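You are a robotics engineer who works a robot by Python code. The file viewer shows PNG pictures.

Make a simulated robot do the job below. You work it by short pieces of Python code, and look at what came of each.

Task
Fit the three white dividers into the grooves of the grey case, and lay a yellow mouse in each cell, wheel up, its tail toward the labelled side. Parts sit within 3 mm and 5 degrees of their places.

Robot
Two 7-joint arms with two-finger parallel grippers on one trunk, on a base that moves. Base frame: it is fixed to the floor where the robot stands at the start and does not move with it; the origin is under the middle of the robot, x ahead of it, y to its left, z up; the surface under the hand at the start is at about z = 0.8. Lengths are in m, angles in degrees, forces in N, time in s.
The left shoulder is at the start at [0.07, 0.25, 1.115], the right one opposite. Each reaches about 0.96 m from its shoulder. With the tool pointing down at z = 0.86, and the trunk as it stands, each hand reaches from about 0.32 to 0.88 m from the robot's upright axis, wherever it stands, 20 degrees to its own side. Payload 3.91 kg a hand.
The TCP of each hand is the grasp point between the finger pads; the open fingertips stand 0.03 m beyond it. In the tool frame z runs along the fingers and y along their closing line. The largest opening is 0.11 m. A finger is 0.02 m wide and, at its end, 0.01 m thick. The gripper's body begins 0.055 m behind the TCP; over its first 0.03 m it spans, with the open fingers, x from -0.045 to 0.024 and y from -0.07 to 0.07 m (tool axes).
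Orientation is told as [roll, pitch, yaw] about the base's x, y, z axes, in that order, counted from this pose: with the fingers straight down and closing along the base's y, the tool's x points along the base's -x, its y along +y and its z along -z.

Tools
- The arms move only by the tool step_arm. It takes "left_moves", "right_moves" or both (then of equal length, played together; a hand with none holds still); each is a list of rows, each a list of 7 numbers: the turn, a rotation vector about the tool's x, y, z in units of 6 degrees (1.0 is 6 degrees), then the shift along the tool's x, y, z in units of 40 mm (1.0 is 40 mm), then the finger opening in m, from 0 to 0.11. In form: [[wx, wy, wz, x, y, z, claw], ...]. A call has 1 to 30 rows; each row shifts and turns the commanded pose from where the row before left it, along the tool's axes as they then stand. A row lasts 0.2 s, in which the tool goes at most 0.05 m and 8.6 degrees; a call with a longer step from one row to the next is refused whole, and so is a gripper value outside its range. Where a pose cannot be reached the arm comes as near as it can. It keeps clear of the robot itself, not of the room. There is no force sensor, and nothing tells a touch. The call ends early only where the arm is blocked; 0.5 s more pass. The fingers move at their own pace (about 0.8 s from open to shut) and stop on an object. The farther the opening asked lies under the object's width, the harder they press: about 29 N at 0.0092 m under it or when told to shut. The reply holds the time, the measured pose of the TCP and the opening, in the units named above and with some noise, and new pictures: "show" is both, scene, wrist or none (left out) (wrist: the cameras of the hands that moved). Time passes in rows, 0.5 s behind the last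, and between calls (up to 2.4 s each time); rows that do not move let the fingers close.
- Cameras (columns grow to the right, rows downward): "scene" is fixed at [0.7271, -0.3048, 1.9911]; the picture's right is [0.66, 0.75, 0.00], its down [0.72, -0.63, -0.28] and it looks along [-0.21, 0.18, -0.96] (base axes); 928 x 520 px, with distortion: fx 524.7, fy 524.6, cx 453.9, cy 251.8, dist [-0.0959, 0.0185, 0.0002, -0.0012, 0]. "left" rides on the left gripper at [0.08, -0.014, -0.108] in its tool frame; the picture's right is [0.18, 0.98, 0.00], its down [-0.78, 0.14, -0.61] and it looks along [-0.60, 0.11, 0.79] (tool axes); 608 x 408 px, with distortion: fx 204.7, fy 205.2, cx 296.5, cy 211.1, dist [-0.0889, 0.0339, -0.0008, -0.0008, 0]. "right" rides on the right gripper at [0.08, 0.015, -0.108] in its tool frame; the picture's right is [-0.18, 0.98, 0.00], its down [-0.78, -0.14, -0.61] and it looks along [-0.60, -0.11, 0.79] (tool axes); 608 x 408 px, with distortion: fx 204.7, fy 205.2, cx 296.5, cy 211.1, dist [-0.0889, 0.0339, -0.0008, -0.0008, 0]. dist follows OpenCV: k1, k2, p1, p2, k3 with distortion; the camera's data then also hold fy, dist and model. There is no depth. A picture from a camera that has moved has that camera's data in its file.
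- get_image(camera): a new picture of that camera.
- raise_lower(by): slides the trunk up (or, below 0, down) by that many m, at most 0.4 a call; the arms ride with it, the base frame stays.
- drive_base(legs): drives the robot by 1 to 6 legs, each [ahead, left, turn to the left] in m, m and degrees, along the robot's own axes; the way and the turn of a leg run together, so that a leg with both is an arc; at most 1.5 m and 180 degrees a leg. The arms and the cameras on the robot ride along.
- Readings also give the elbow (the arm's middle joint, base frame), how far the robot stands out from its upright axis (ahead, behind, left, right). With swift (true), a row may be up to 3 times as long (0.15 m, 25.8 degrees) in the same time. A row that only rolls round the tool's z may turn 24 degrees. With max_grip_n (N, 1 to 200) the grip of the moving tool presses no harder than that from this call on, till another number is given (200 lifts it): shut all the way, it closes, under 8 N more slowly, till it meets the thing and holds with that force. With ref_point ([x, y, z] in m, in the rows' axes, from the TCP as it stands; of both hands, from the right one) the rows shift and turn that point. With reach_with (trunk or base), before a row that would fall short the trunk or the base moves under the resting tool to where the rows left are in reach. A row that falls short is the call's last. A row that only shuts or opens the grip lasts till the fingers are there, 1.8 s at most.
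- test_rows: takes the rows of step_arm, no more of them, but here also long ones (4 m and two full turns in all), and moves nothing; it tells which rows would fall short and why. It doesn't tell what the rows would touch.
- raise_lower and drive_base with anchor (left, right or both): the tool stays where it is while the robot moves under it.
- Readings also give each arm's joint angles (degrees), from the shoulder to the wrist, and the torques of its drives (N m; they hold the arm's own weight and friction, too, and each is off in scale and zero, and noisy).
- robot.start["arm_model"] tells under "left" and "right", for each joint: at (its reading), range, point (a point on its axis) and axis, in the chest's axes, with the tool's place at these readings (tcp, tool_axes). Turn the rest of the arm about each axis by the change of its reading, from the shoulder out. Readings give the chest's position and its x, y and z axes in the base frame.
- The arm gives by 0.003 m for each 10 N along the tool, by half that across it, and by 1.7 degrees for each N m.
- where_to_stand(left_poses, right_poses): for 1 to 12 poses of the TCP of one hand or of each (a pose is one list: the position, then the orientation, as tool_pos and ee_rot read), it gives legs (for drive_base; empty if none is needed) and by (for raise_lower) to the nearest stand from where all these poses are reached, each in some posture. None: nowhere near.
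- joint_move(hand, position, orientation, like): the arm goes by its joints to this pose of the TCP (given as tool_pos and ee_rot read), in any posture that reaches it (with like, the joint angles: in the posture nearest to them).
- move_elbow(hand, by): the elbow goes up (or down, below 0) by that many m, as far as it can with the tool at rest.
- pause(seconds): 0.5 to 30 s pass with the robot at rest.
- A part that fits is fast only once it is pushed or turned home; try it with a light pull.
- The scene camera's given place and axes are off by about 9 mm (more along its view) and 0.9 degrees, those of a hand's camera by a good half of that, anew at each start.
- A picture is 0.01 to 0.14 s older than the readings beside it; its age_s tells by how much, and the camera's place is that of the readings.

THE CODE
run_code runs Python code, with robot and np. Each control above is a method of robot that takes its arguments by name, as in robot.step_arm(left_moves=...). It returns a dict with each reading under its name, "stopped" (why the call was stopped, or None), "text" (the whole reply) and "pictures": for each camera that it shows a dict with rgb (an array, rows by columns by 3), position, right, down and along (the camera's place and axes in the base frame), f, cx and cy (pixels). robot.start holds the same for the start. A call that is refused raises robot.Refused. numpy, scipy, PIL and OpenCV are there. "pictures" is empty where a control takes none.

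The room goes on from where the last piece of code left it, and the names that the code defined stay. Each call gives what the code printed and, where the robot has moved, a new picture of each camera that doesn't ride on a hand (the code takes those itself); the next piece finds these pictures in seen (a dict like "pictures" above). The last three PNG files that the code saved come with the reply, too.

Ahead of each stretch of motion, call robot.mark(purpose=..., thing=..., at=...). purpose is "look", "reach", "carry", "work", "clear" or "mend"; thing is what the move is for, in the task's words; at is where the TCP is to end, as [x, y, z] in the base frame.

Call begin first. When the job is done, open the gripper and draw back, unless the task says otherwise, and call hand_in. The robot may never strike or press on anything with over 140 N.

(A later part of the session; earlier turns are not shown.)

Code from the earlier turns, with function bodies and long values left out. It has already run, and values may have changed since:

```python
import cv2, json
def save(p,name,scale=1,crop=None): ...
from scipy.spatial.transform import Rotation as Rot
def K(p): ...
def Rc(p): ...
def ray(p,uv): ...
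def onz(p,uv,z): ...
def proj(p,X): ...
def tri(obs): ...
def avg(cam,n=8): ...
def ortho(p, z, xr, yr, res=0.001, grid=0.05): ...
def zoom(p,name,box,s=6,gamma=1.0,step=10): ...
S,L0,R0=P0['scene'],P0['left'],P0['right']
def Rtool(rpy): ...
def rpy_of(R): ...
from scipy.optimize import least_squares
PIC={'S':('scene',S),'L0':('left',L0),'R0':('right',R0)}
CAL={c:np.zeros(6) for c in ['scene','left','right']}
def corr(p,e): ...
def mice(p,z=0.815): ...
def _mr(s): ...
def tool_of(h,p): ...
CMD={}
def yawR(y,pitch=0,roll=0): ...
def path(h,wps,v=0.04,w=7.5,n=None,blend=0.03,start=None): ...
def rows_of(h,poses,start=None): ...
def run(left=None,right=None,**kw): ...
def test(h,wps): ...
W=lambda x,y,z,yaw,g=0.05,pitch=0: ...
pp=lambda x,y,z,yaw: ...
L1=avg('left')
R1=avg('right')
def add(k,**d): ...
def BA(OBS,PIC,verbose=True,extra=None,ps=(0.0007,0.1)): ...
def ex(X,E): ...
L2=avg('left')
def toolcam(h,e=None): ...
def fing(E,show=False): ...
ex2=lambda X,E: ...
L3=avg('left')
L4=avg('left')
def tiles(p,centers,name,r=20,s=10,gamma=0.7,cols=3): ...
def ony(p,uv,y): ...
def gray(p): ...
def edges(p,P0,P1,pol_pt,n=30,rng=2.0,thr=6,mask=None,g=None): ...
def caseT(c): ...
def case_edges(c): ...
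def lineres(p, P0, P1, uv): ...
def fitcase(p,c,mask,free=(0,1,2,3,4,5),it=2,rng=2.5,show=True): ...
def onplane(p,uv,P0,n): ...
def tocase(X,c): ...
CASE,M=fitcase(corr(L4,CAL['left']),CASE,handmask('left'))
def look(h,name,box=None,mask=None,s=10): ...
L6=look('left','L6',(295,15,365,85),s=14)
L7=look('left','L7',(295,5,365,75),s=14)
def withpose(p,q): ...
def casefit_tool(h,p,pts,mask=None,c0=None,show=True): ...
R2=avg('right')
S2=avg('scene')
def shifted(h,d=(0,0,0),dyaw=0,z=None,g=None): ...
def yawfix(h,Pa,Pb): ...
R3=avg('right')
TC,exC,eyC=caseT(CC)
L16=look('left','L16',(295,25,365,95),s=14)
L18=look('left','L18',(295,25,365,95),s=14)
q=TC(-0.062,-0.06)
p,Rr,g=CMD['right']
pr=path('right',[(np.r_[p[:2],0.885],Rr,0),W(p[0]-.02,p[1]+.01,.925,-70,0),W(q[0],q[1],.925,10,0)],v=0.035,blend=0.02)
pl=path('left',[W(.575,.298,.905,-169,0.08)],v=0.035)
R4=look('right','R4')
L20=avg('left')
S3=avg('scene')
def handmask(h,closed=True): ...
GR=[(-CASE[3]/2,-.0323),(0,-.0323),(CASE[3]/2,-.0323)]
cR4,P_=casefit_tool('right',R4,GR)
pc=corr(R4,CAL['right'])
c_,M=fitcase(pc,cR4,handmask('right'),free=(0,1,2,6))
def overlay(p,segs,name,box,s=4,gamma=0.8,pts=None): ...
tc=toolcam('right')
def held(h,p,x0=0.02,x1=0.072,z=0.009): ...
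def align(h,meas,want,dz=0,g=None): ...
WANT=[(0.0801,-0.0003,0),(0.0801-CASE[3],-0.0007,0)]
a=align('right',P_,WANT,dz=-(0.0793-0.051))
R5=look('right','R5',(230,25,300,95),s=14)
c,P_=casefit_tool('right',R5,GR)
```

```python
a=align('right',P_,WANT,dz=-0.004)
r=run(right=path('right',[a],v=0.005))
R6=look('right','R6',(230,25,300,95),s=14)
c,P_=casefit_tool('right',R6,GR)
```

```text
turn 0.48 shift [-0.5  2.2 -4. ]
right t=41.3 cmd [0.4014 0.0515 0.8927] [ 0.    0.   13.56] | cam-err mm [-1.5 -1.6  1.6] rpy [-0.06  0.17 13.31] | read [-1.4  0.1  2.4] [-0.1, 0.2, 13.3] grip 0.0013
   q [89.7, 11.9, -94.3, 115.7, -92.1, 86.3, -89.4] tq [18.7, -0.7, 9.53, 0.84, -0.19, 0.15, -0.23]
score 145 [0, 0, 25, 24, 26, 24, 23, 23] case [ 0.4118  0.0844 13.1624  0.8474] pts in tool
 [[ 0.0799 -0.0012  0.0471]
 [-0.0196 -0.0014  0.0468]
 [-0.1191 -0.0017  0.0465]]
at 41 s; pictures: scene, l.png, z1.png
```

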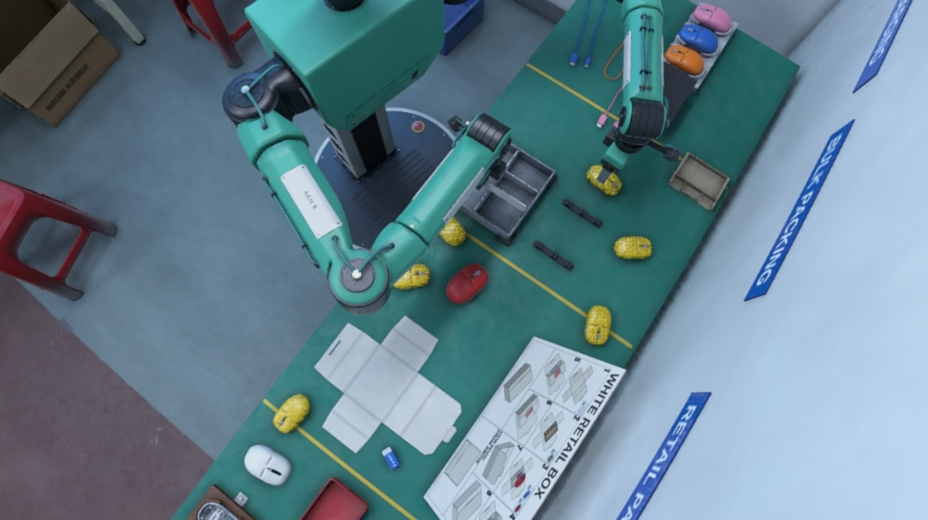

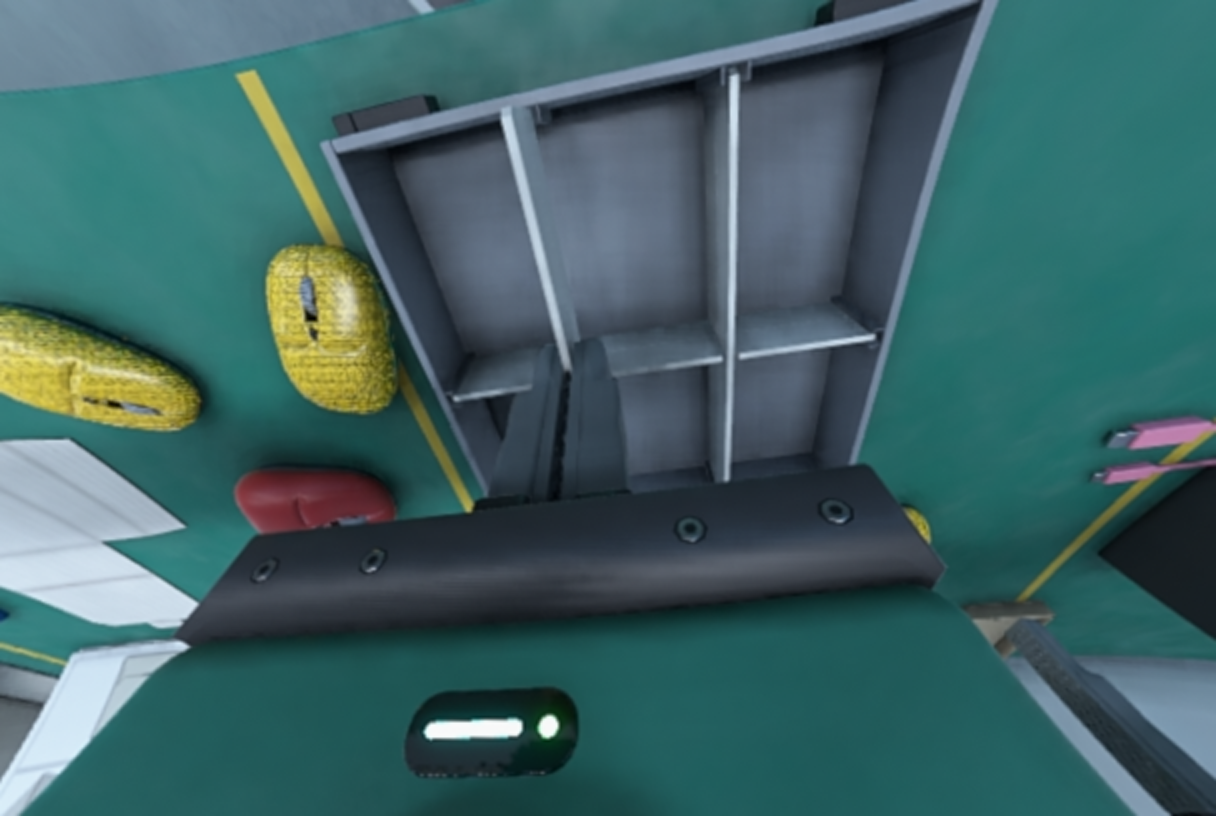

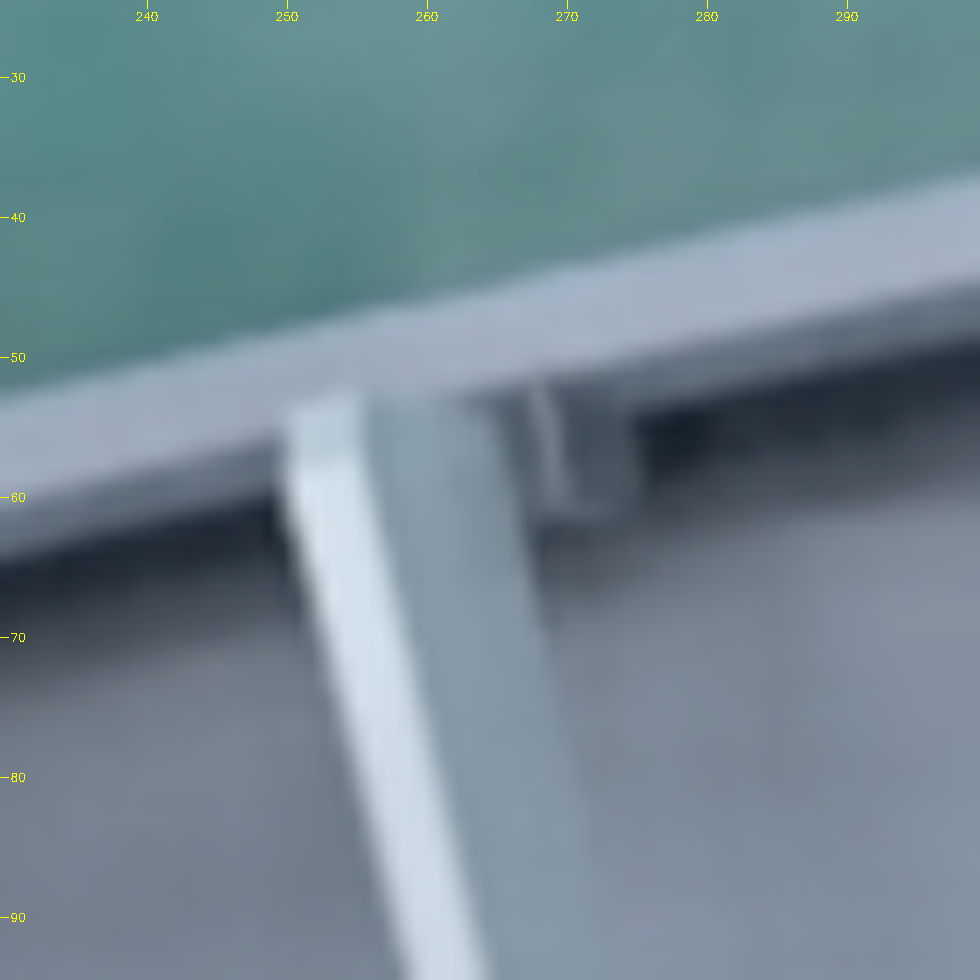

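```python
a=align('right',P_,WANT,dz=-0.0015); b=(a[0]+[0,0,-.014],a[1],0)
r=run(right=path('right',[a,b],v=0.004,blend=0.001))
R7=look('right','R7',(230,25,300,95),s=14)
c,P_=casefit_tool('right',R7,GR)
```

```text
turn -0.03 shift [ 0.4 -0.8 -1.5]
right t=42.7 cmd [0.4017 0.0507 0.8772] [ 0.    0.   13.53] | cam-err mm [-0.9 -2.4  2.2] rpy [-0.11  0.25 13.11] | read [-2.7 -0.6  2.4] [-0.1, 0.2, 13.2] grip 0.0013
   q [88.4, 12.0, -95.7, 115.5, -93.9, 85.3, -89.5] tq [19.45, -0.21, 8.92, 1.03, -0.22, 0.14, -0.25]
Traceback (most recent call last):
  File "code41", line 5, in <module>
    c,P_=casefit_tool('right',R7,GR)
         ~~~~~~~~~~~~^^^^^^^^^^^^^^^
  File "code27", line 9, in casefit_tool
    c,M=fitcase(pc,cc,mask,free=(0,1,2,6),it=3,rng=3,show=False)
        ~~~~~~~^^^^^^^^^^^^^^^^^^^^^^^^^^^^^^^^^^^^^^^^^^^^^^^^^
  File "code18", line 47, in fitcase
    s=least_squares(f,c[free],loss='soft_l1',f_scale=0.3,x_scale=[1e-3 if i!=2 else .3 for i in free]); c[free]=s.x; rng=1.5
  File "code18", line 46, in f
    return np.concatenate([lineres(p,e[0],e[1],m) for e,m in zip(case_edges(cc),M) if len(m)])
           ~~~~~~~~~~~~~~^^^^^^^^^^^^^^^^^^^^^^^^^^^^^^^^^^^^^^^^^^^^^^^^^^^^^^^^^^^^^^^^^^^^^
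ValueError: need at least one array to concatenate
at 43 s; pictures: scene, l.png, z1.png
```

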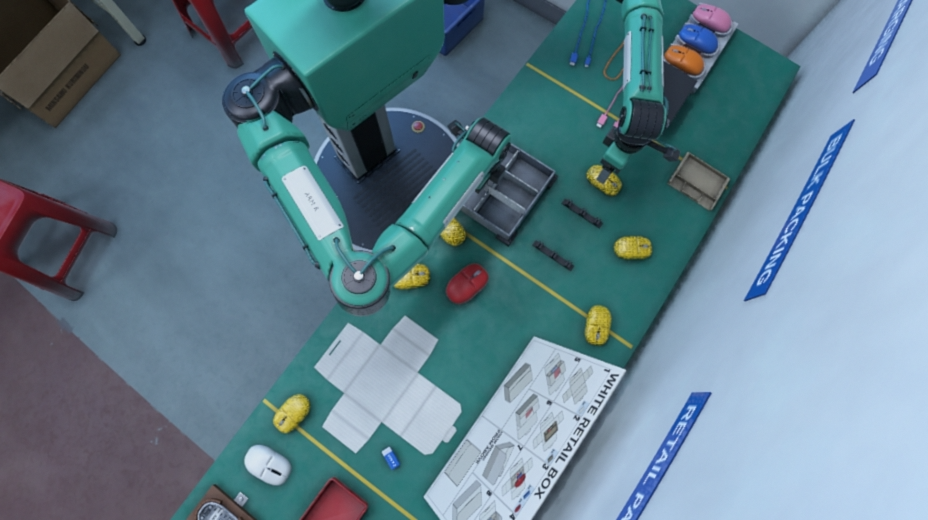

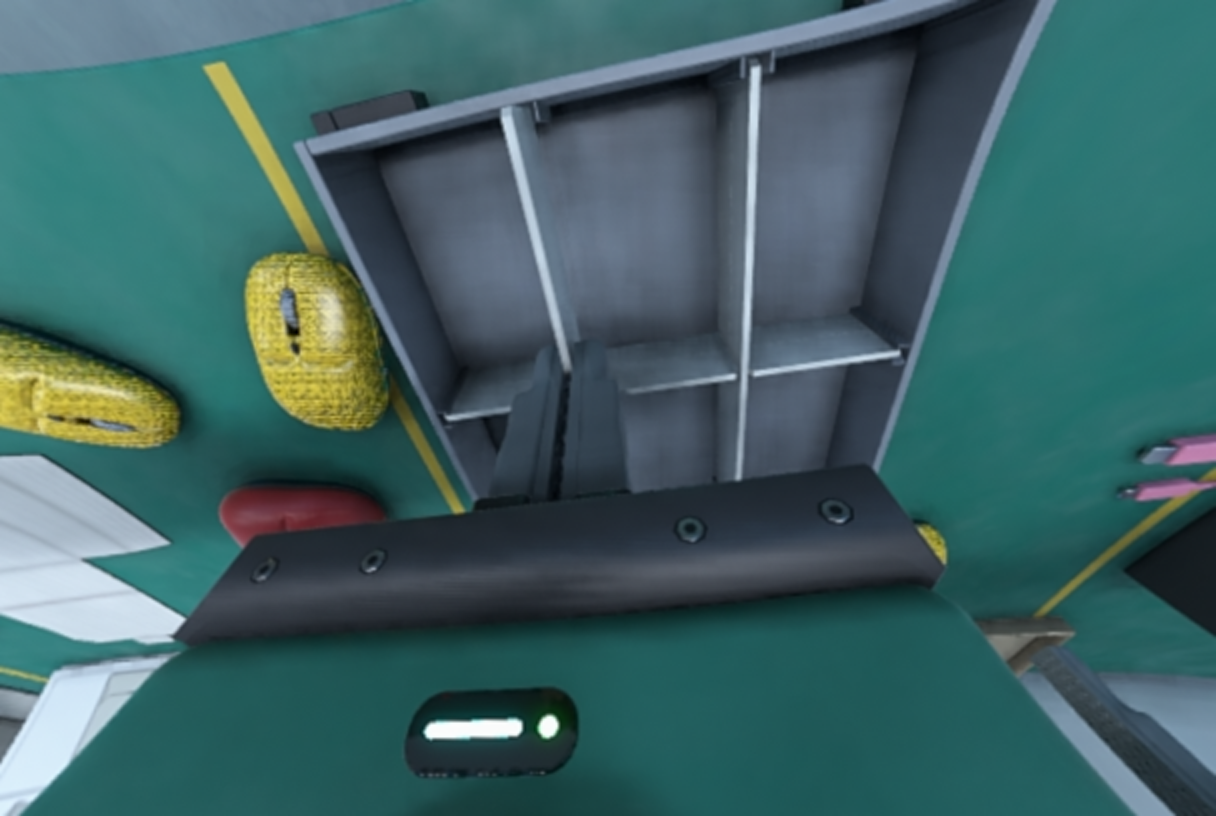

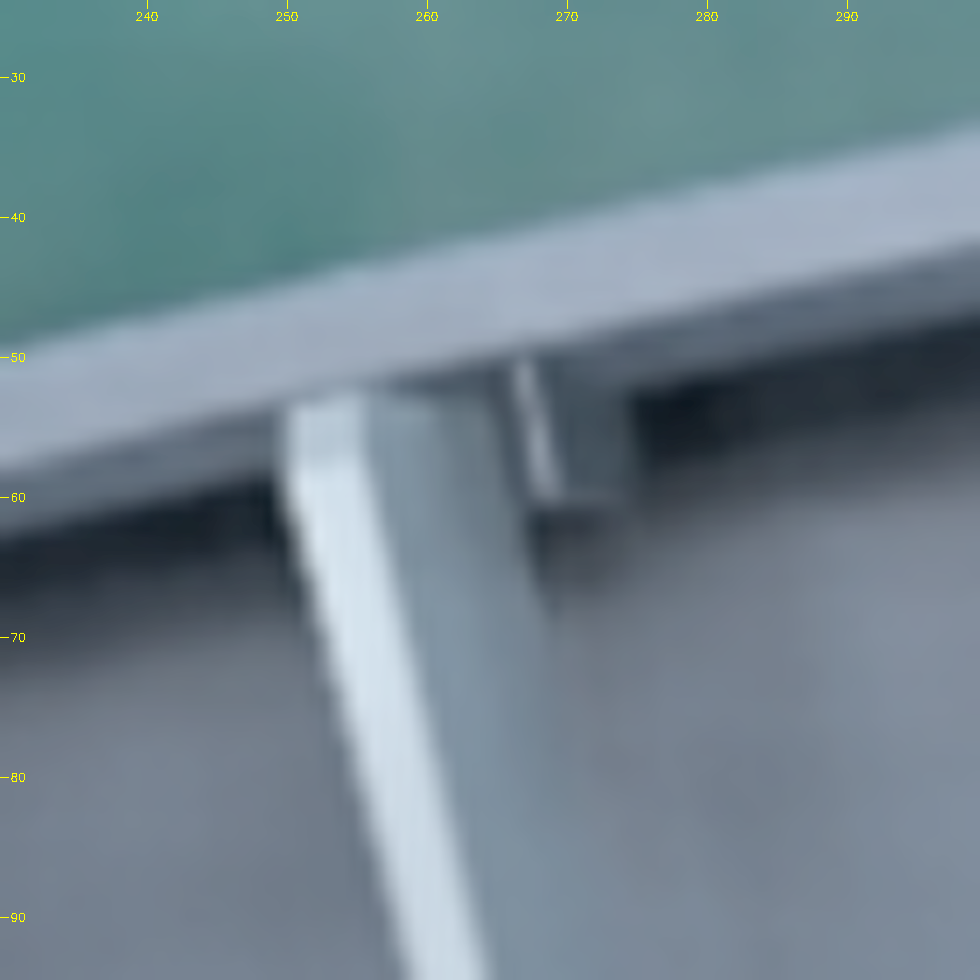

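```python
CASE[[0,1,2,6]]=[0.4122,0.0852,13.08,0.848]
def casefit_tool(h,p,pts,mask=None,c0=None,show=True):
    pc=corr(p,CAL[h]); mask=handmask(h) if mask is None else mask; best=None
    for dx,dy,dz in [(0,0,0),(.0015,0,0),(-.0015,0,0),(0,.0015,0),(0,-.0015,0),(0,0,.002),(0,0,-.002)]:
        cc=(CASE if c0 is None else c0)+np.array([dx,dy,0,0,0,0,dz])
        try: c,M=fitcase(pc,cc,mask,free=(0,1,2,6),it=3,rng=3,show=False)
        except ValueError: continue
        sc=sum((np.abs(lineres(pc,e[0],e[1],m))<0.6).sum() for e,m in zip(case_edges(c),M) if len(m))
        if best is None or sc>best[0]: best=(sc,c,M)
    sc,c,M=best
    T,ex_,ey=caseT(c); t,R=tool_of(h,p); P=(np.array([T(*q) for q in pts])-t)@R
    if show: print('score',sc,[len(m) for m in M],'case',c[[0,1,2,6]],'pts in tool\n',P)
    return c,P
c,P_=casefit_tool('right',R7,GR)
if P_[1,2]<0.0335:
    robot.mark(purpose='work',thing='press the last white divider home',at=[0.4017,0.0507,0.852])
    r=run(right=path('right',[shifted('right',z=0.846)],v=0.007))
    R8=look('right','R8',(230,25,300,95),s=14)
    c,P_=casefit_tool('right',R8,GR)
```

```text
score 137 [0, 0, 23, 21, 25, 23, 23, 22] case [ 0.4122  0.0839 13.0138  0.8482] pts in tool
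 [[ 0.0803  0.      0.0316]
 [-0.0193 -0.0001  0.0311]
 [-0.1188 -0.0003  0.0307]]
right t=44.1 cmd [0.4017 0.0507 0.846 ] [ 0.    0.   13.53] | cam-err mm [ 0.  -1.1  6.7] rpy [-0.21  0.23 13.24] | read [-2.2 -2.2  8. ] [-0.3, 0.2, 13.3] grip 0.0013
   q [86.3, 11.7, -97.9, 114.7, -96.9, 83.9, -89.7] tq [13.9, -1.8, 4.56, 1.54, -0.19, -0.68, -0.26]
score 120 [0, 0, 22, 21, 21, 20, 19, 18] case [ 0.4132  0.0846 13.156   0.8471] pts in tool
 [[ 0.0803 -0.0006  0.006 ]
 [-0.0192 -0.0007  0.0056]
 [-0.1187 -0.0009  0.0051]]
at 44 s; pictures: scene, l.png, z1.png
```

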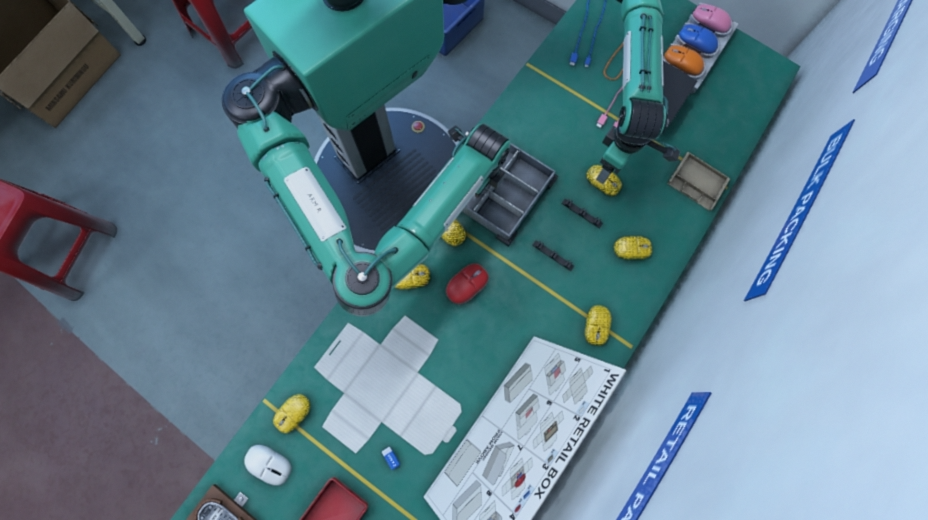

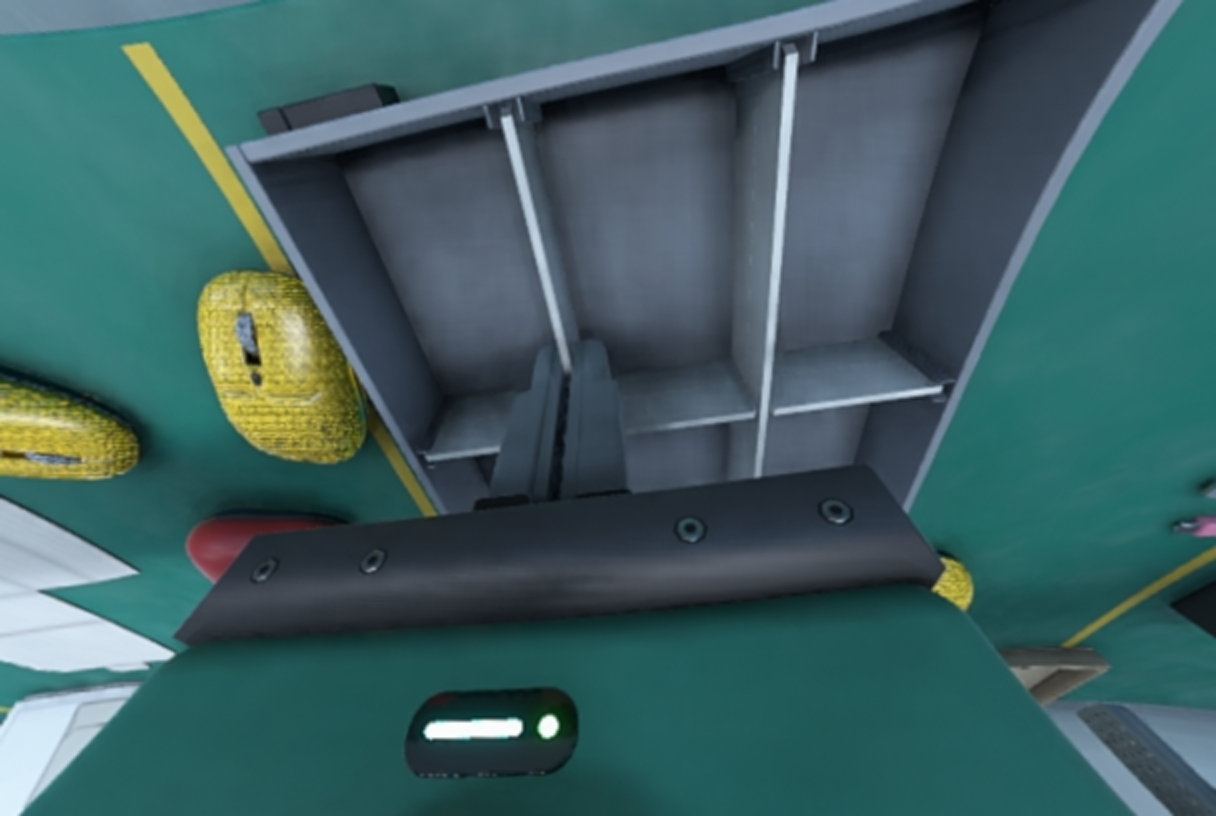

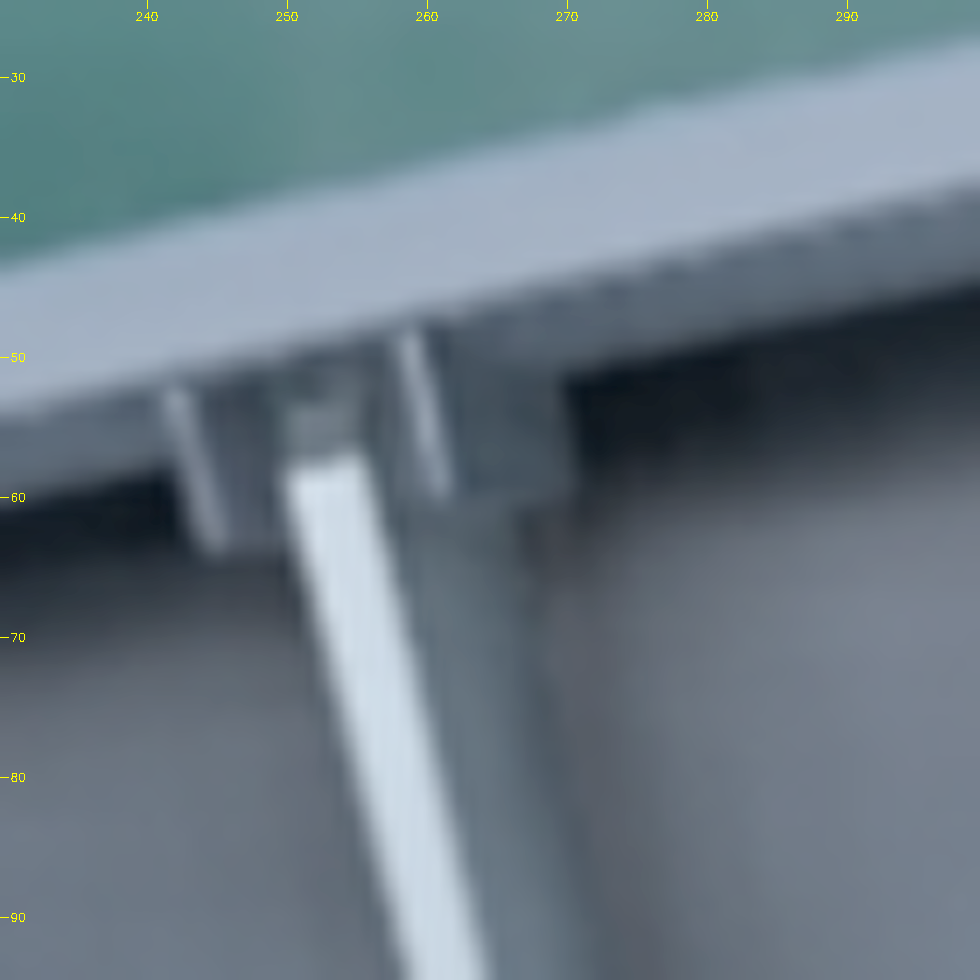

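```python
from skimage import measure
```

```text
Traceback (most recent call last):
  File "code43", line 2, in <module>
    from skimage import measure
ModuleNotFoundError: No module named 'skimage'
at 44 s; pictures: none, as the robot has not moved
```

```python
MP={1:[.577,.295,11.],2:[.744,.221,51.],3:[.816,.028,-54.],4:[.421,-.072,180.],5:[.448,-.221,50.],6:[.511,-.607,-85.]}
def yel(p):
    a=cv2.GaussianBlur(p['rgb'].astype(np.float32),(0,0),0.7)
    return (a[...,0]-a[...,2])/(a.sum(-1)+30)   # yellow >0.15, mat <0
def undist(p,uv): return cv2.undistortPointsIter(np.array(uv,float).reshape(-1,1,2),K(p),np.array(p['dist'],float),None,None,(3,100,1e-9)).reshape(-1,2)
def sil(p,X,nd=48,anybg=False):
    uv=proj(p,X)
    H,Wd=p['rgb'].shape[:2]
    if not np.isfinite(uv).all() or not(0<uv[0]<Wd and 0<uv[1]<H): return None
    cam=(X-p['position'])@Rc(p)
    if np.hypot(cam[0],cam[1])/cam[2]>2.0: return None
    y=yel(p); s=4
    Y=cv2.resize(y,None,fx=s,fy=s,interpolation=cv2.INTER_CUBIC)
    rgb=cv2.resize(p['rgb'],None,fx=s,fy=s,interpolation=cv2.INTER_LINEAR).astype(float)
    m=((Y>0.07)&(rgb[...,1]>0.7*rgb[...,0])).astype(np.uint8)
    sz=p['f']*0.054/np.linalg.norm(cam)
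    k=max(3,int(sz*s*0.12))|1; m=cv2.morphologyEx(m,cv2.MORPH_CLOSE,cv2.getStructuringElement(cv2.MORPH_ELLIPSE,(k,k)))
    cs,_=cv2.findContours(m,cv2.RETR_EXTERNAL,cv2.CHAIN_APPROX_NONE); m=np.zeros_like(m); cv2.drawContours(m,cs,-1,1,-1)
    k=max(3,int(sz*s*0.5))|1; m=cv2.morphologyEx(m,cv2.MORPH_OPEN,cv2.getStructuringElement(cv2.MORPH_ELLIPSE,(k,k)))
    cs,_=cv2.findContours(m,cv2.RETR_EXTERNAL,cv2.CHAIN_APPROX_NONE)
    cs=[c for c in cs if cv2.pointPolygonTest(c,(float(uv[0]*s),float(uv[1]*s)),True)>-2*s]
    if not cs: return None
    C=(cs[0][:,0,:]+.5)/s-.5; N=undist(p,C); R=Rc(p); D=np.c_[N,np.ones(len(N))]@R.T; D/=np.linalg.norm(D,axis=1)[:,None]
    a=D.mean(0); a/=np.linalg.norm(a); e1=np.cross(a,[1,0,0]); e1/=np.linalg.norm(e1); e2=np.cross(a,e1)
    xy=np.c_[D@e1,D@e2]/(D@a)[:,None]; out=[]; ctr=C.mean(0)
    for th in np.linspace(0,2*np.pi,nd,endpoint=False):
        dv=np.array([np.cos(th),np.sin(th)]); j=(xy@dv).argmax(); hmax=xy[j]@dv
        n=dv[0]*e1+dv[1]*e2-hmax*a; n/=np.linalg.norm(n)
        o=C[j]+(C[j]-ctr)/np.linalg.norm(C[j]-ctr)*3
        if not(2<o[0]<Wd-3 and 2<o[1]<H-3): continue
        px=p['rgb'][int(o[1])-1:int(o[1])+2,int(o[0])-1:int(o[0])+2].reshape(-1,3).astype(float)
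        green=((px[:,1]>px[:,0]*1.25+2)&(px[:,1]>px[:,2]*0.97)).all()
        if green or anybg: out.append(np.r_[n,n@p['position'],C[j],np.linalg.norm(cam)])
    return np.array(out) if len(out)>5 else None
VIEWS={'S':('scene',S),'S2':('scene',S2),'S3':('scene',S3),'L0':('left',L0),'L1':('left',L1),'L2':('left',L2),'L3':('left',L3),'L4':('left',L4),'L6':('left',L6),'L7':('left',L7),'L16':('left',L16),'L18':('left',L18),'L20':('left',L20),
 'R0':('right',R0),'R1':('right',R1),'R2':('right',R2),'R3':('right',R3),'R4':('right',R4),'R5':('right',R5),'R8':('right',R8)}
SIL={}
for k,(h,p) in VIEWS.items():
    pc=corr(p,CAL[h])
    for i,m in MP.items():
        o=sil(pc,np.array([m[0],m[1],0.82]))
        if o is not None: SIL[k,i]=o
print({k:len(v) for k,v in SIL.items()})
```

```text
{('S', 1): 48, ('S', 2): 48, ('S', 3): 41, ('S', 5): 45, ('S', 6): 40, ('S2', 1): 48, ('S2', 2): 48, ('S2', 3): 41, ('S2', 4): 25, ('S2', 5): 48, ('S2', 6): 36, ('S3', 2): 48, ('S3', 3): 41, ('S3', 4): 25, ('S3', 5): 47, ('S3', 6): 38, ('L0', 1): 48, ('L0', 3): 38, ('L1', 1): 48, ('L1', 4): 24, ('L1', 5): 48, ('L1', 6): 20, ('L2', 2): 46, ('L2', 4): 13, ('L3', 2): 43, ('L4', 3): 39, ('L6', 3): 37, ('L7', 3): 30, ('L16', 4): 25, ('L16', 5): 45, ('L18', 4): 19, ('L18', 5): 23, ('L20', 1): 48, ('L20', 5): 30, ('R0', 1): 46, ('R0', 2): 47, ('R0', 3): 20, ('R0', 4): 34, ('R0', 5): 48, ('R0', 6): 38, ('R1', 5): 47, ('R2', 5): 48, ('R3', 5): 41, ('R4', 4): 37, ('R4', 5): 46, ('R5', 4): 34, ('R5', 5): 25, ('R8', 4): 30}
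at 44 s; pictures: none, as the robot has not moved
```

```python
from scipy.interpolate import PchipInterpolator
ZT=0.8045
su=np.sin(np.linspace(-np.pi/2,np.pi/2,41)); ph=np.linspace(0,np.pi,25)
# shape: L,W,n_tail,n_nose,taper,H,s_peak,h_tail,h_nose,z0,e,m
SH=np.array([.09,.054,2.6,3.2,0,.03,-.15,.3,.3,.006,2.4,2.4])
def shape_pts(sh):
    L,Wd,nt,nn,tp,H,sp,pt,pn,z0,e,m=sh
    n=np.where(su<0,nt,nn); w=Wd/2*(1-np.abs(su)**n+1e-9)**(1/m)*(1+tp*su)
    u=np.where(su<sp,(sp-su)/(1+sp),(su-sp)/(1-sp)); pw=np.where(su<sp,pt,pn)
    h=z0+(H-z0)*(np.clip(1-u**2,1e-9,1))**pw
    cy=np.sign(np.cos(ph))*np.abs(np.cos(ph))**(2/e); cz=np.abs(np.sin(ph))**(2/e)
    top=np.stack([np.repeat(su[:,None]*L/2,len(ph),1),w[:,None]*cy,z0+(h-z0)[:,None]*cz],-1).reshape(-1,3)
    bot=np.concatenate([np.c_[su*L/2*.96,s*w*.95,0*su] for s in(1,-1)])
    return np.vstack([top,bot])
def mres(pts,pose,o,dt=np.zeros(3),z=ZT):
    a=np.radians(pose[2]); Rz=np.array([[np.cos(a),-np.sin(a),0],[np.sin(a),np.cos(a),0],[0,0,1]])
    n=o[:,:3]; return ((n@Rz)@pts.T).max(1)+n@(np.array([pose[0],pose[1],z])+dt)-o[:,3]
keys=[k for k in SIL]; vk=[k for k in VIEWS if any(kk[0]==k for kk in keys)]
def f(x):
    sh=x[:12]; ps=x[12:30].reshape(6,3); dt=dict(zip(vk,x[30:].reshape(-1,3))); pts=shape_pts(sh); r=[]
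    for k,i in keys:
        o=SIL[k,i]; r.append(mres(pts,ps[i-1],o,dt[k])/(0.0003+0.5*o[:,6]/VIEWS[k][1]['f']))
    r.append(x[30:]/0.0005); r.append((sh-SH)/np.array([.01,.01,1,1,.1,.01,.3,.3,.3,.005,1,1]))
    return np.concatenate(r)
x0=np.r_[SH,np.ravel([MP[i] for i in range(1,7)]),np.zeros(3*len(vk))]
xs=np.r_[.001,.001,.2,.2,.02,.001,.05,.05,.05,.001,.2,.2,[.001,.001,1]*6,[.001]*(3*len(vk))]
s=least_squares(f,x0,x_scale=xs,loss='soft_l1',max_nfev=25,diff_step=None)
SHf=s.x[:12]; print(SHf,np.std(s.fun)); PS=s.x[12:30].reshape(6,3); print(PS)
pts=shape_pts(SHf); dt=dict(zip(vk,s.x[30:].reshape(-1,3)))
print({k:(round(float(np.mean(mres(pts,PS[k[1]-1],SIL[k],dt[k[0]]))*1000),1),round(float(np.std(mres(pts,PS[k[1]-1],SIL[k],dt[k[0]]))*1000),1)) for k in keys})
im=np.full((800,1000,3),255,np.uint8)
for q in pts:
    cv2.circle(im,(int(400+q[0]*8000),int(300-q[2]*8000)),1,(0,0,0),-1); cv2.circle(im,(int(400+q[0]*8000),int(560-q[1]*8000)),1,(0,0,200),-1)
save(im,'z1.png')
top=pts[:41*25].reshape(41,25,3)
for j in (12,16,18,20,22,24): print('x %.1f'%(top[j,0,0]*1000),[(round(a*1000,1),round(b*1000,1)) for a,b in top[j,:13:1,1:].tolist()])
```

```text
[ 0.091   0.0543  2.2948  3.9811 -0.0462  0.0255 -0.3299  0.5556  0.6229  0.0035  3.4875  2.5282] 0.9186036188473973
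[[  0.5786   0.2949  11.1967]
 [  0.7459   0.2226  50.5285]
 [  0.8182   0.029  -52.9631]
 [  0.4206  -0.0731 178.1159]
 [  0.4497  -0.2169  58.5651]
 [  0.5118  -0.6126 -83.4883]]
{('S', 1): (-0.0, 0.5), ('S', 2): (-0.1, 0.3), ('S', 3): (-0.3, 0.3), ('S', 5): (-0.1, 0.5), ('S', 6): (-0.1, 0.4), ('S2', 1): (0.1, 0.4), ('S2', 2): (-0.1, 0.3), ('S2', 3): (-0.2, 0.3), ('S2', 4): (0.0, 0.4), ('S2', 5): (-0.1, 0.5), ('S2', 6): (0.0, 0.4), ('S3', 2): (-0.1, 0.2), ('S3', 3): (-0.2, 0.3), ('S3', 4): (-0.4, 0.7), ('S3', 5): (-0.2, 0.5), ('S3', 6): (-0.0, 0.3), ('L0', 1): (-0.3, 0.2), ('L0', 3): (0.1, 0.6), ('L1', 1): (-0.3, 0.3), ('L1', 4): (0.3, 0.7), ('L1', 5): (0.5, 0.7), ('L1', 6): (2.8, 1.3), ('L2', 2): (-0.1, 0.3), ('L2', 4): (0.9, 0.2), ('L3', 2): (-0.1, 0.3), ('L4', 3): (0.2, 0.5), ('L6', 3): (0.5, 0.5), ('L7', 3): (0.5, 0.4), ('L16', 4): (0.4, 0.8), ('L16', 5): (0.3, 0.7), ('L18', 4): (0.1, 0.3), ('L18', 5): (0.8, 1.1), ('L20', 1): (-0.1, 0.2), ('L20', 5): (1.1, 0.9), ('R0', 1): (0.3, 0.5), ('R0', 2): (0.6, 0.6), ('R0', 3): (0.5, 0.6), ('R0', 4): (-0.2, 0.4), ('R0', 5): (-0.2, 0.3), ('R0', 6): (0.6, 0.9), ('R1', 5): (-0.3, 0.2), ('R2', 5): (-0.0, 0.3), ('R3', 5): (0.2, 0.5), ('R4', 4): (0.1, 0.3), ('R4', 5): (0.3, 0.8), ('R5', 4): (0.1, 0.3), ('R5', 5): (0.5, 0.8), ('R8', 4): (-0.0, 0.3)}
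x -26.8 [(24.3, 3.5), (24.1, 9.7), (23.8, 12.8), (23.2, 15.1), (22.3, 17.0), (21.3, 18.6), (19.9, 20.0), (18.3, 21.1), (16.3, 22.0), (14.0, 22.7), (11.2, 23.2), (7.5, 23.5), (0.0, 23.6)]
x -14.1 [(26.8, 3.5), (26.6, 10.3), (26.2, 13.6), (25.6, 16.2), (24.7, 18.3), (23.4, 20.1), (21.9, 21.5), (20.1, 22.8), (18.0, 23.8), (15.4, 24.5), (12.3, 25.1), (8.3, 25.4), (0.0, 25.5)]
x -7.1 [(27.2, 3.5), (27.0, 10.3), (26.6, 13.5), (26.0, 16.0), (25.0, 18.1), (23.8, 19.9), (22.3, 21.4), (20.4, 22.6), (18.3, 23.6), (15.7, 24.3), (12.5, 24.9), (8.5, 25.2), (0.0, 25.3)]
x 0.0 [(27.1, 3.5), (27.0, 10.1), (26.6, 13.2), (25.9, 15.7), (25.0, 17.7), (23.8, 19.4), (22.2, 20.8), (20.4, 22.0), (18.2, 23.0), (15.6, 23.7), (12.5, 24.2), (8.4, 24.6), (0.0, 24.7)]
x 7.1 [(26.9, 3.5), (26.8, 9.7), (26.4, 12.8), (25.7, 15.1), (24.8, 17.0), (23.6, 18.6), (22.1, 20.0), (20.3, 21.1), (18.1, 22.0), (15.5, 22.7), (12.4, 23.2), (8.4, 23.5), (0.0, 23.6)]
x 14.1 [(26.6, 3.5), (26.5, 9.3), (26.1, 12.1), (25.5, 14.3), (24.5, 16.1), (23.3, 17.6), (21.8, 18.8), (20.0, 19.9), (17.9, 20.7), (15.4, 21.4), (12.3, 21.8), (8.3, 22.1), (0.0, 22.2)]
at 44 s; pictures: z1.png
```

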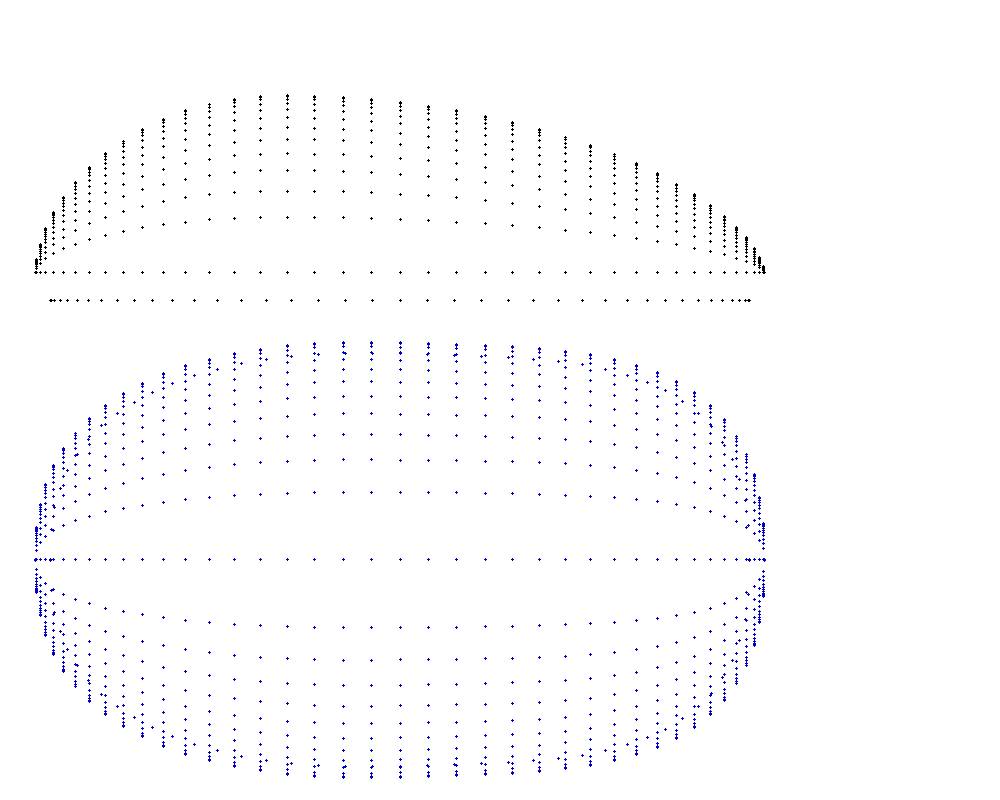

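```python
for i in range(6): MP[i+1]=list(PS[i])
tcL=toolcam('left'); tcR=toolcam('right')
print(onplane(tcL,[(290,170.5),(285,172),(283,178),(281.5,192),(275.5,193),(272,220),(267,247),(310,174),(317.5,179),(320,197),(327.5,200),(331,222),(337,255)],np.array([.01,0,0]),np.array([1.,0,0])))
print(onplane(tcR,[(275,172),(269,178),(266,194),(258,197),(251,222),(244,248),(297,169),(302,174),(305,189),(308.5,190),(311,215),(315,244)],np.array([.01,0,0]),np.array([1.,0,0])))
print('M4 in case',tocase(np.array([MP[4][0],MP[4][1],0.8]),CASE))
CELL={'fl':(.0505,.0649),'fm':(.0505,0),'fr':(.0505,-.0649),'nl':(-.0505,.0649),'nm':(-.0505,0),'nr':(-.0505,-.0649)}
def cw(n,z,yaw,pitch=0): q=TC(*CELL[n]); return W(q[0],q[1],z,yaw,0.06,pitch)
def mw(i,z,yaw,pitch=0): return W(MP[i][0],MP[i][1],z,yaw,0.06,pitch)
print(test('left',[mw(1,.84,-169),mw(1,.9,-169),cw('fl',.9,-167),cw('fl',.872,-167),mw(2,.9,-129.5),mw(2,.84,-129.5),cw('fm',.9,-167)]))
for pt in (0,-8,-12,-16):
    print(pt,test('left',[cw('fm',.9,-167),mw(3,.9,-53,pt),mw(3,.838,-53,pt),mw(3,.89,-53,pt),cw('fr',.9,13,pt),cw('fr',.872,13,pt)]))
print(test('right',[mw(4,.9,-2),mw(4,.84,-2),mw(4,.9,-2),cw('nm',.9,-85),cw('nl',.9,-167),cw('nl',.872,-167),mw(5,.9,-121),mw(5,.84,-121),cw('nm',.9,-167),mw(6,.9,-83.5),mw(6,.84,-83.5),cw('nr',.9,13)]))
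print(yawR(0,-10))
```

```text
[[ 0.01   -0.0084  0.0253]
 [ 0.01   -0.0117  0.0219]
 [ 0.01   -0.0126  0.0134]
 [ 0.01   -0.0123 -0.0031]
 [ 0.01   -0.0157 -0.005 ]
 [ 0.01   -0.0152 -0.0285]
 [ 0.01   -0.0154 -0.0458]
 [ 0.01    0.0058  0.0251]
 [ 0.01    0.0108  0.0197]
 [ 0.01    0.0108 -0.002 ]
 [ 0.01    0.0152 -0.0039]
 [ 0.01    0.0149 -0.0236]
 [ 0.01    0.015  -0.0453]]
[[ 0.01   -0.0072  0.0255]
 [ 0.01   -0.0107  0.0177]
 [ 0.01   -0.0103 -0.0025]
 [ 0.01   -0.015  -0.0045]
 [ 0.01   -0.0151 -0.0275]
 [ 0.01   -0.0151 -0.0452]
 [ 0.01    0.0088  0.0246]
 [ 0.01    0.0122  0.0159]
 [ 0.01    0.0136 -0.0035]
 [ 0.01    0.0156 -0.0052]
 [ 0.01    0.0158 -0.0284]
 [ 0.01    0.0164 -0.0478]]
M4 in case [-0.0277 -0.156  -0.048 ]
left hand would fall short: row 7 (row 7: the arm would meet the other arm; short by 0.013 m and 2.0 degrees; the last pose is in reach with the trunk moved by -0.15 m; with reach_with the robot looks for a place from which the rows are in reach)
0 left hand would fall short: row 1, 2, 3, 4, 5, 6 (row 1: the arm would meet the other arm; short by 0.013 m and 0.0 degrees; the last pose is in reach with the trunk moved by -0.15 m; with reach_with the robot looks for a place from which the rows are in reach)
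-8 left hand would fall short: row 1, 5, 6 (row 1: the arm would meet the other arm; short by 0.013 m and 0.0 degrees; the last pose is in reach with the trunk moved by -0.15 m; with reach_with the robot looks for a place from which the rows are in reach)
-12 left hand would fall short: row 1, 5, 6 (row 1: the arm would meet the other arm; short by 0.013 m and 0.0 degrees; the last pose is in reach with the trunk moved by -0.2 m; with reach_with the robot looks for a place from which the rows are in reach)
-16 left hand would fall short: row 1, 5, 6 (row 1: the arm would meet the other arm; short by 0.013 m and 0.0 degrees; the last pose is in reach with the trunk moved by -0.2 m; with reach_with the robot looks for a place from which the rows are in reach)
every row is in reach
[[-0.9848  0.      0.1736]
 [ 0.      1.      0.    ]
 [-0.1736  0.     -0.9848]]
at 44 s; pictures: scene
```

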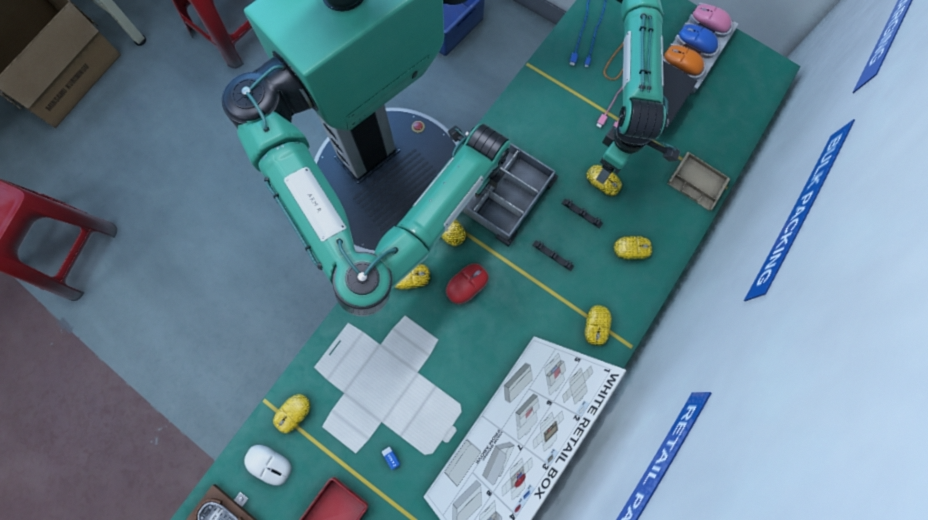

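```python
MPTS=shape_pts(SHf)
def mousefit(h,p,pose0,z=ZT,freez=False,show=True):
    pc=corr(p,CAL[h]); o=sil(pc,np.array([pose0[0],pose0[1],z+0.015]),nd=96)
    if freez: s=least_squares(lambda x:mres(MPTS,x[:3],o,z=x[3])/0.0004,np.r_[pose0,z],x_scale=[.001,.001,1,.001],loss='soft_l1')
    else: s=least_squares(lambda x:mres(MPTS,x,o,z=z)/0.0004,np.array(pose0,float),x_scale=[.001,.001,1],loss='soft_l1')
    x=s.x; zz=x[3] if freez else z; t,R=tool_of(h,p); a=np.radians(x[2]); d=np.array([np.cos(a),np.sin(a),0]); c=np.array([x[0],x[1],zz])
    P=(np.array([c+0.045*d,c,c-0.045*d])-t)@R
    if show: print(h,'mouse',x,'n',len(o),'rms mm %.2f'%(np.std(s.fun)*.4),'\n nose/centre/tail in tool (mm)',(P*1000).round(1).tolist())
    return x,P
x,PM=mousefit('left',L20,MP[1]); mousefit('left',L20,MP[1],freez=True)
def grasp_pose(h,PM,hg=0.011,off=0.003):
    s=np.sign(PM[0,0]-PM[2,0]); want=[(s*(0.045+off),0.0003 if h=='left' else -0.0005,0),(s*(-0.045+off),0.0003 if h=='left' else -0.0005,0)]
    return align(h,PM,want,dz=-(PM[1,2]-0.025-hg),g=0.066)
gl=grasp_pose('left',PM); print(gl[0])
a=shifted('right',z=0.851)
pr=[a,(a[0],a[1],0.012),(a[0],a[1],0.03)]
pr+=path('right',[shifted('right',z=0.895,g=0.035),W(.41,-.02,.905,5,.055),W(MP[4][0],MP[4][1],.90,-1.9,0.066)],v=0.025,blend=0.012,start=pr[-1])
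robot.mark(purpose='clear',thing='last white divider',at=[0.4017,0.0507,0.895])
r=run(right=pr)
R9=look('right','R9')
x,PM4=mousefit('right',R9,MP[4]); mousefit('right',R9,MP[4],freez=True)
robot.mark(purpose='reach',thing='first yellow mouse',at=[float(v) for v in gl[0].round(4)])
r=run(left=path('left',[gl],v=0.022)+[(gl[0],gl[1],0.0)],max_grip_n=15)
L21=avg('left'); save(L21,'z1.png',2)
x1,PH1=mousefit('left',L21,MP[1]); mousefit('left',L21,MP[1],freez=True)
```

```text
left mouse [ 0.5785  0.2942 10.0898] n 96 rms mm 0.60 
 nose/centre/tail in tool (mm) [[49.6, 5.3, 102.3], [4.6, 4.6, 102.6], [-40.4, 3.9, 102.9]]
left mouse [ 0.5798  0.2946 11.4753  0.8102] n 96 rms mm 0.24 
 nose/centre/tail in tool (mm) [[50.9, 4.1, 96.6], [5.9, 4.5, 96.9], [-39.1, 4.9, 97.2]]
turn -0.88 shift [  2.4  -3.9 -66.6]
[0.5774 0.2941 0.8384]
right t=47.9 cmd [ 0.4206 -0.0731  0.9   ] [ 0.   0.  -1.9] | cam-err mm [-1.7 -0.4 -0.8] rpy [ 0.14 -0.12 -2.21] | read [-3.5 -0.1  1.8] [0.1, -0.1, -2.2] grip 0.0665
   q [90.3, 31.9, -94.5, 125.9, -92.5, 86.2, -83.7] tq [18.39, 0.28, 9.14, 0.86, -0.13, 0.18, -0.3]
right mouse [  0.4224  -0.0737 177.1646] n 73 rms mm 0.31 
 nose/centre/tail in tool (mm) [[41.6, 0.1, 94.6], [-3.4, -0.4, 94.7], [-48.4, -0.8, 94.8]]
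right mouse [  0.4217  -0.073  178.101    0.8071] n 73 rms mm 0.16 
 nose/centre/tail in tool (mm) [[42.4, 0.0, 92.1], [-2.6, 0.3, 92.2], [-47.6, 0.5, 92.3]]
left t=50.3 cmd [0.5774 0.2941 0.8384] [   0.      0.   -169.88] | cam-err mm [-1.  -0.3  2.6] rpy [  -0.06   -0.33 -170.  ] | read [-1.4 -0.2  3.2] [0.0, -0.3, -169.9] grip 0.0534
   q [75.3, 53.4, -82.8, 102.8, 80.4, -87.5, -121.0] tq [17.65, 3.22, 14.2, 2.57, -0.18, 0.13, 0.18]
left mouse [ 0.5788  0.2942 11.475 ] n 88 rms mm 0.78 
 nose/centre/tail in tool (mm) [[47.6, -1.1, 36.3], [2.7, 0.1, 36.5], [-42.3, 1.2, 36.8]]
left mouse [ 0.58    0.2946 12.0388  0.8091] n 88 rms mm 0.25 
 nose/centre/tail in tool (mm) [[48.9, -1.7, 31.6], [3.9, -0.1, 31.9], [-41.1, 1.5, 32.2]]
at 50 s; pictures: scene, l.png, z1.png
```

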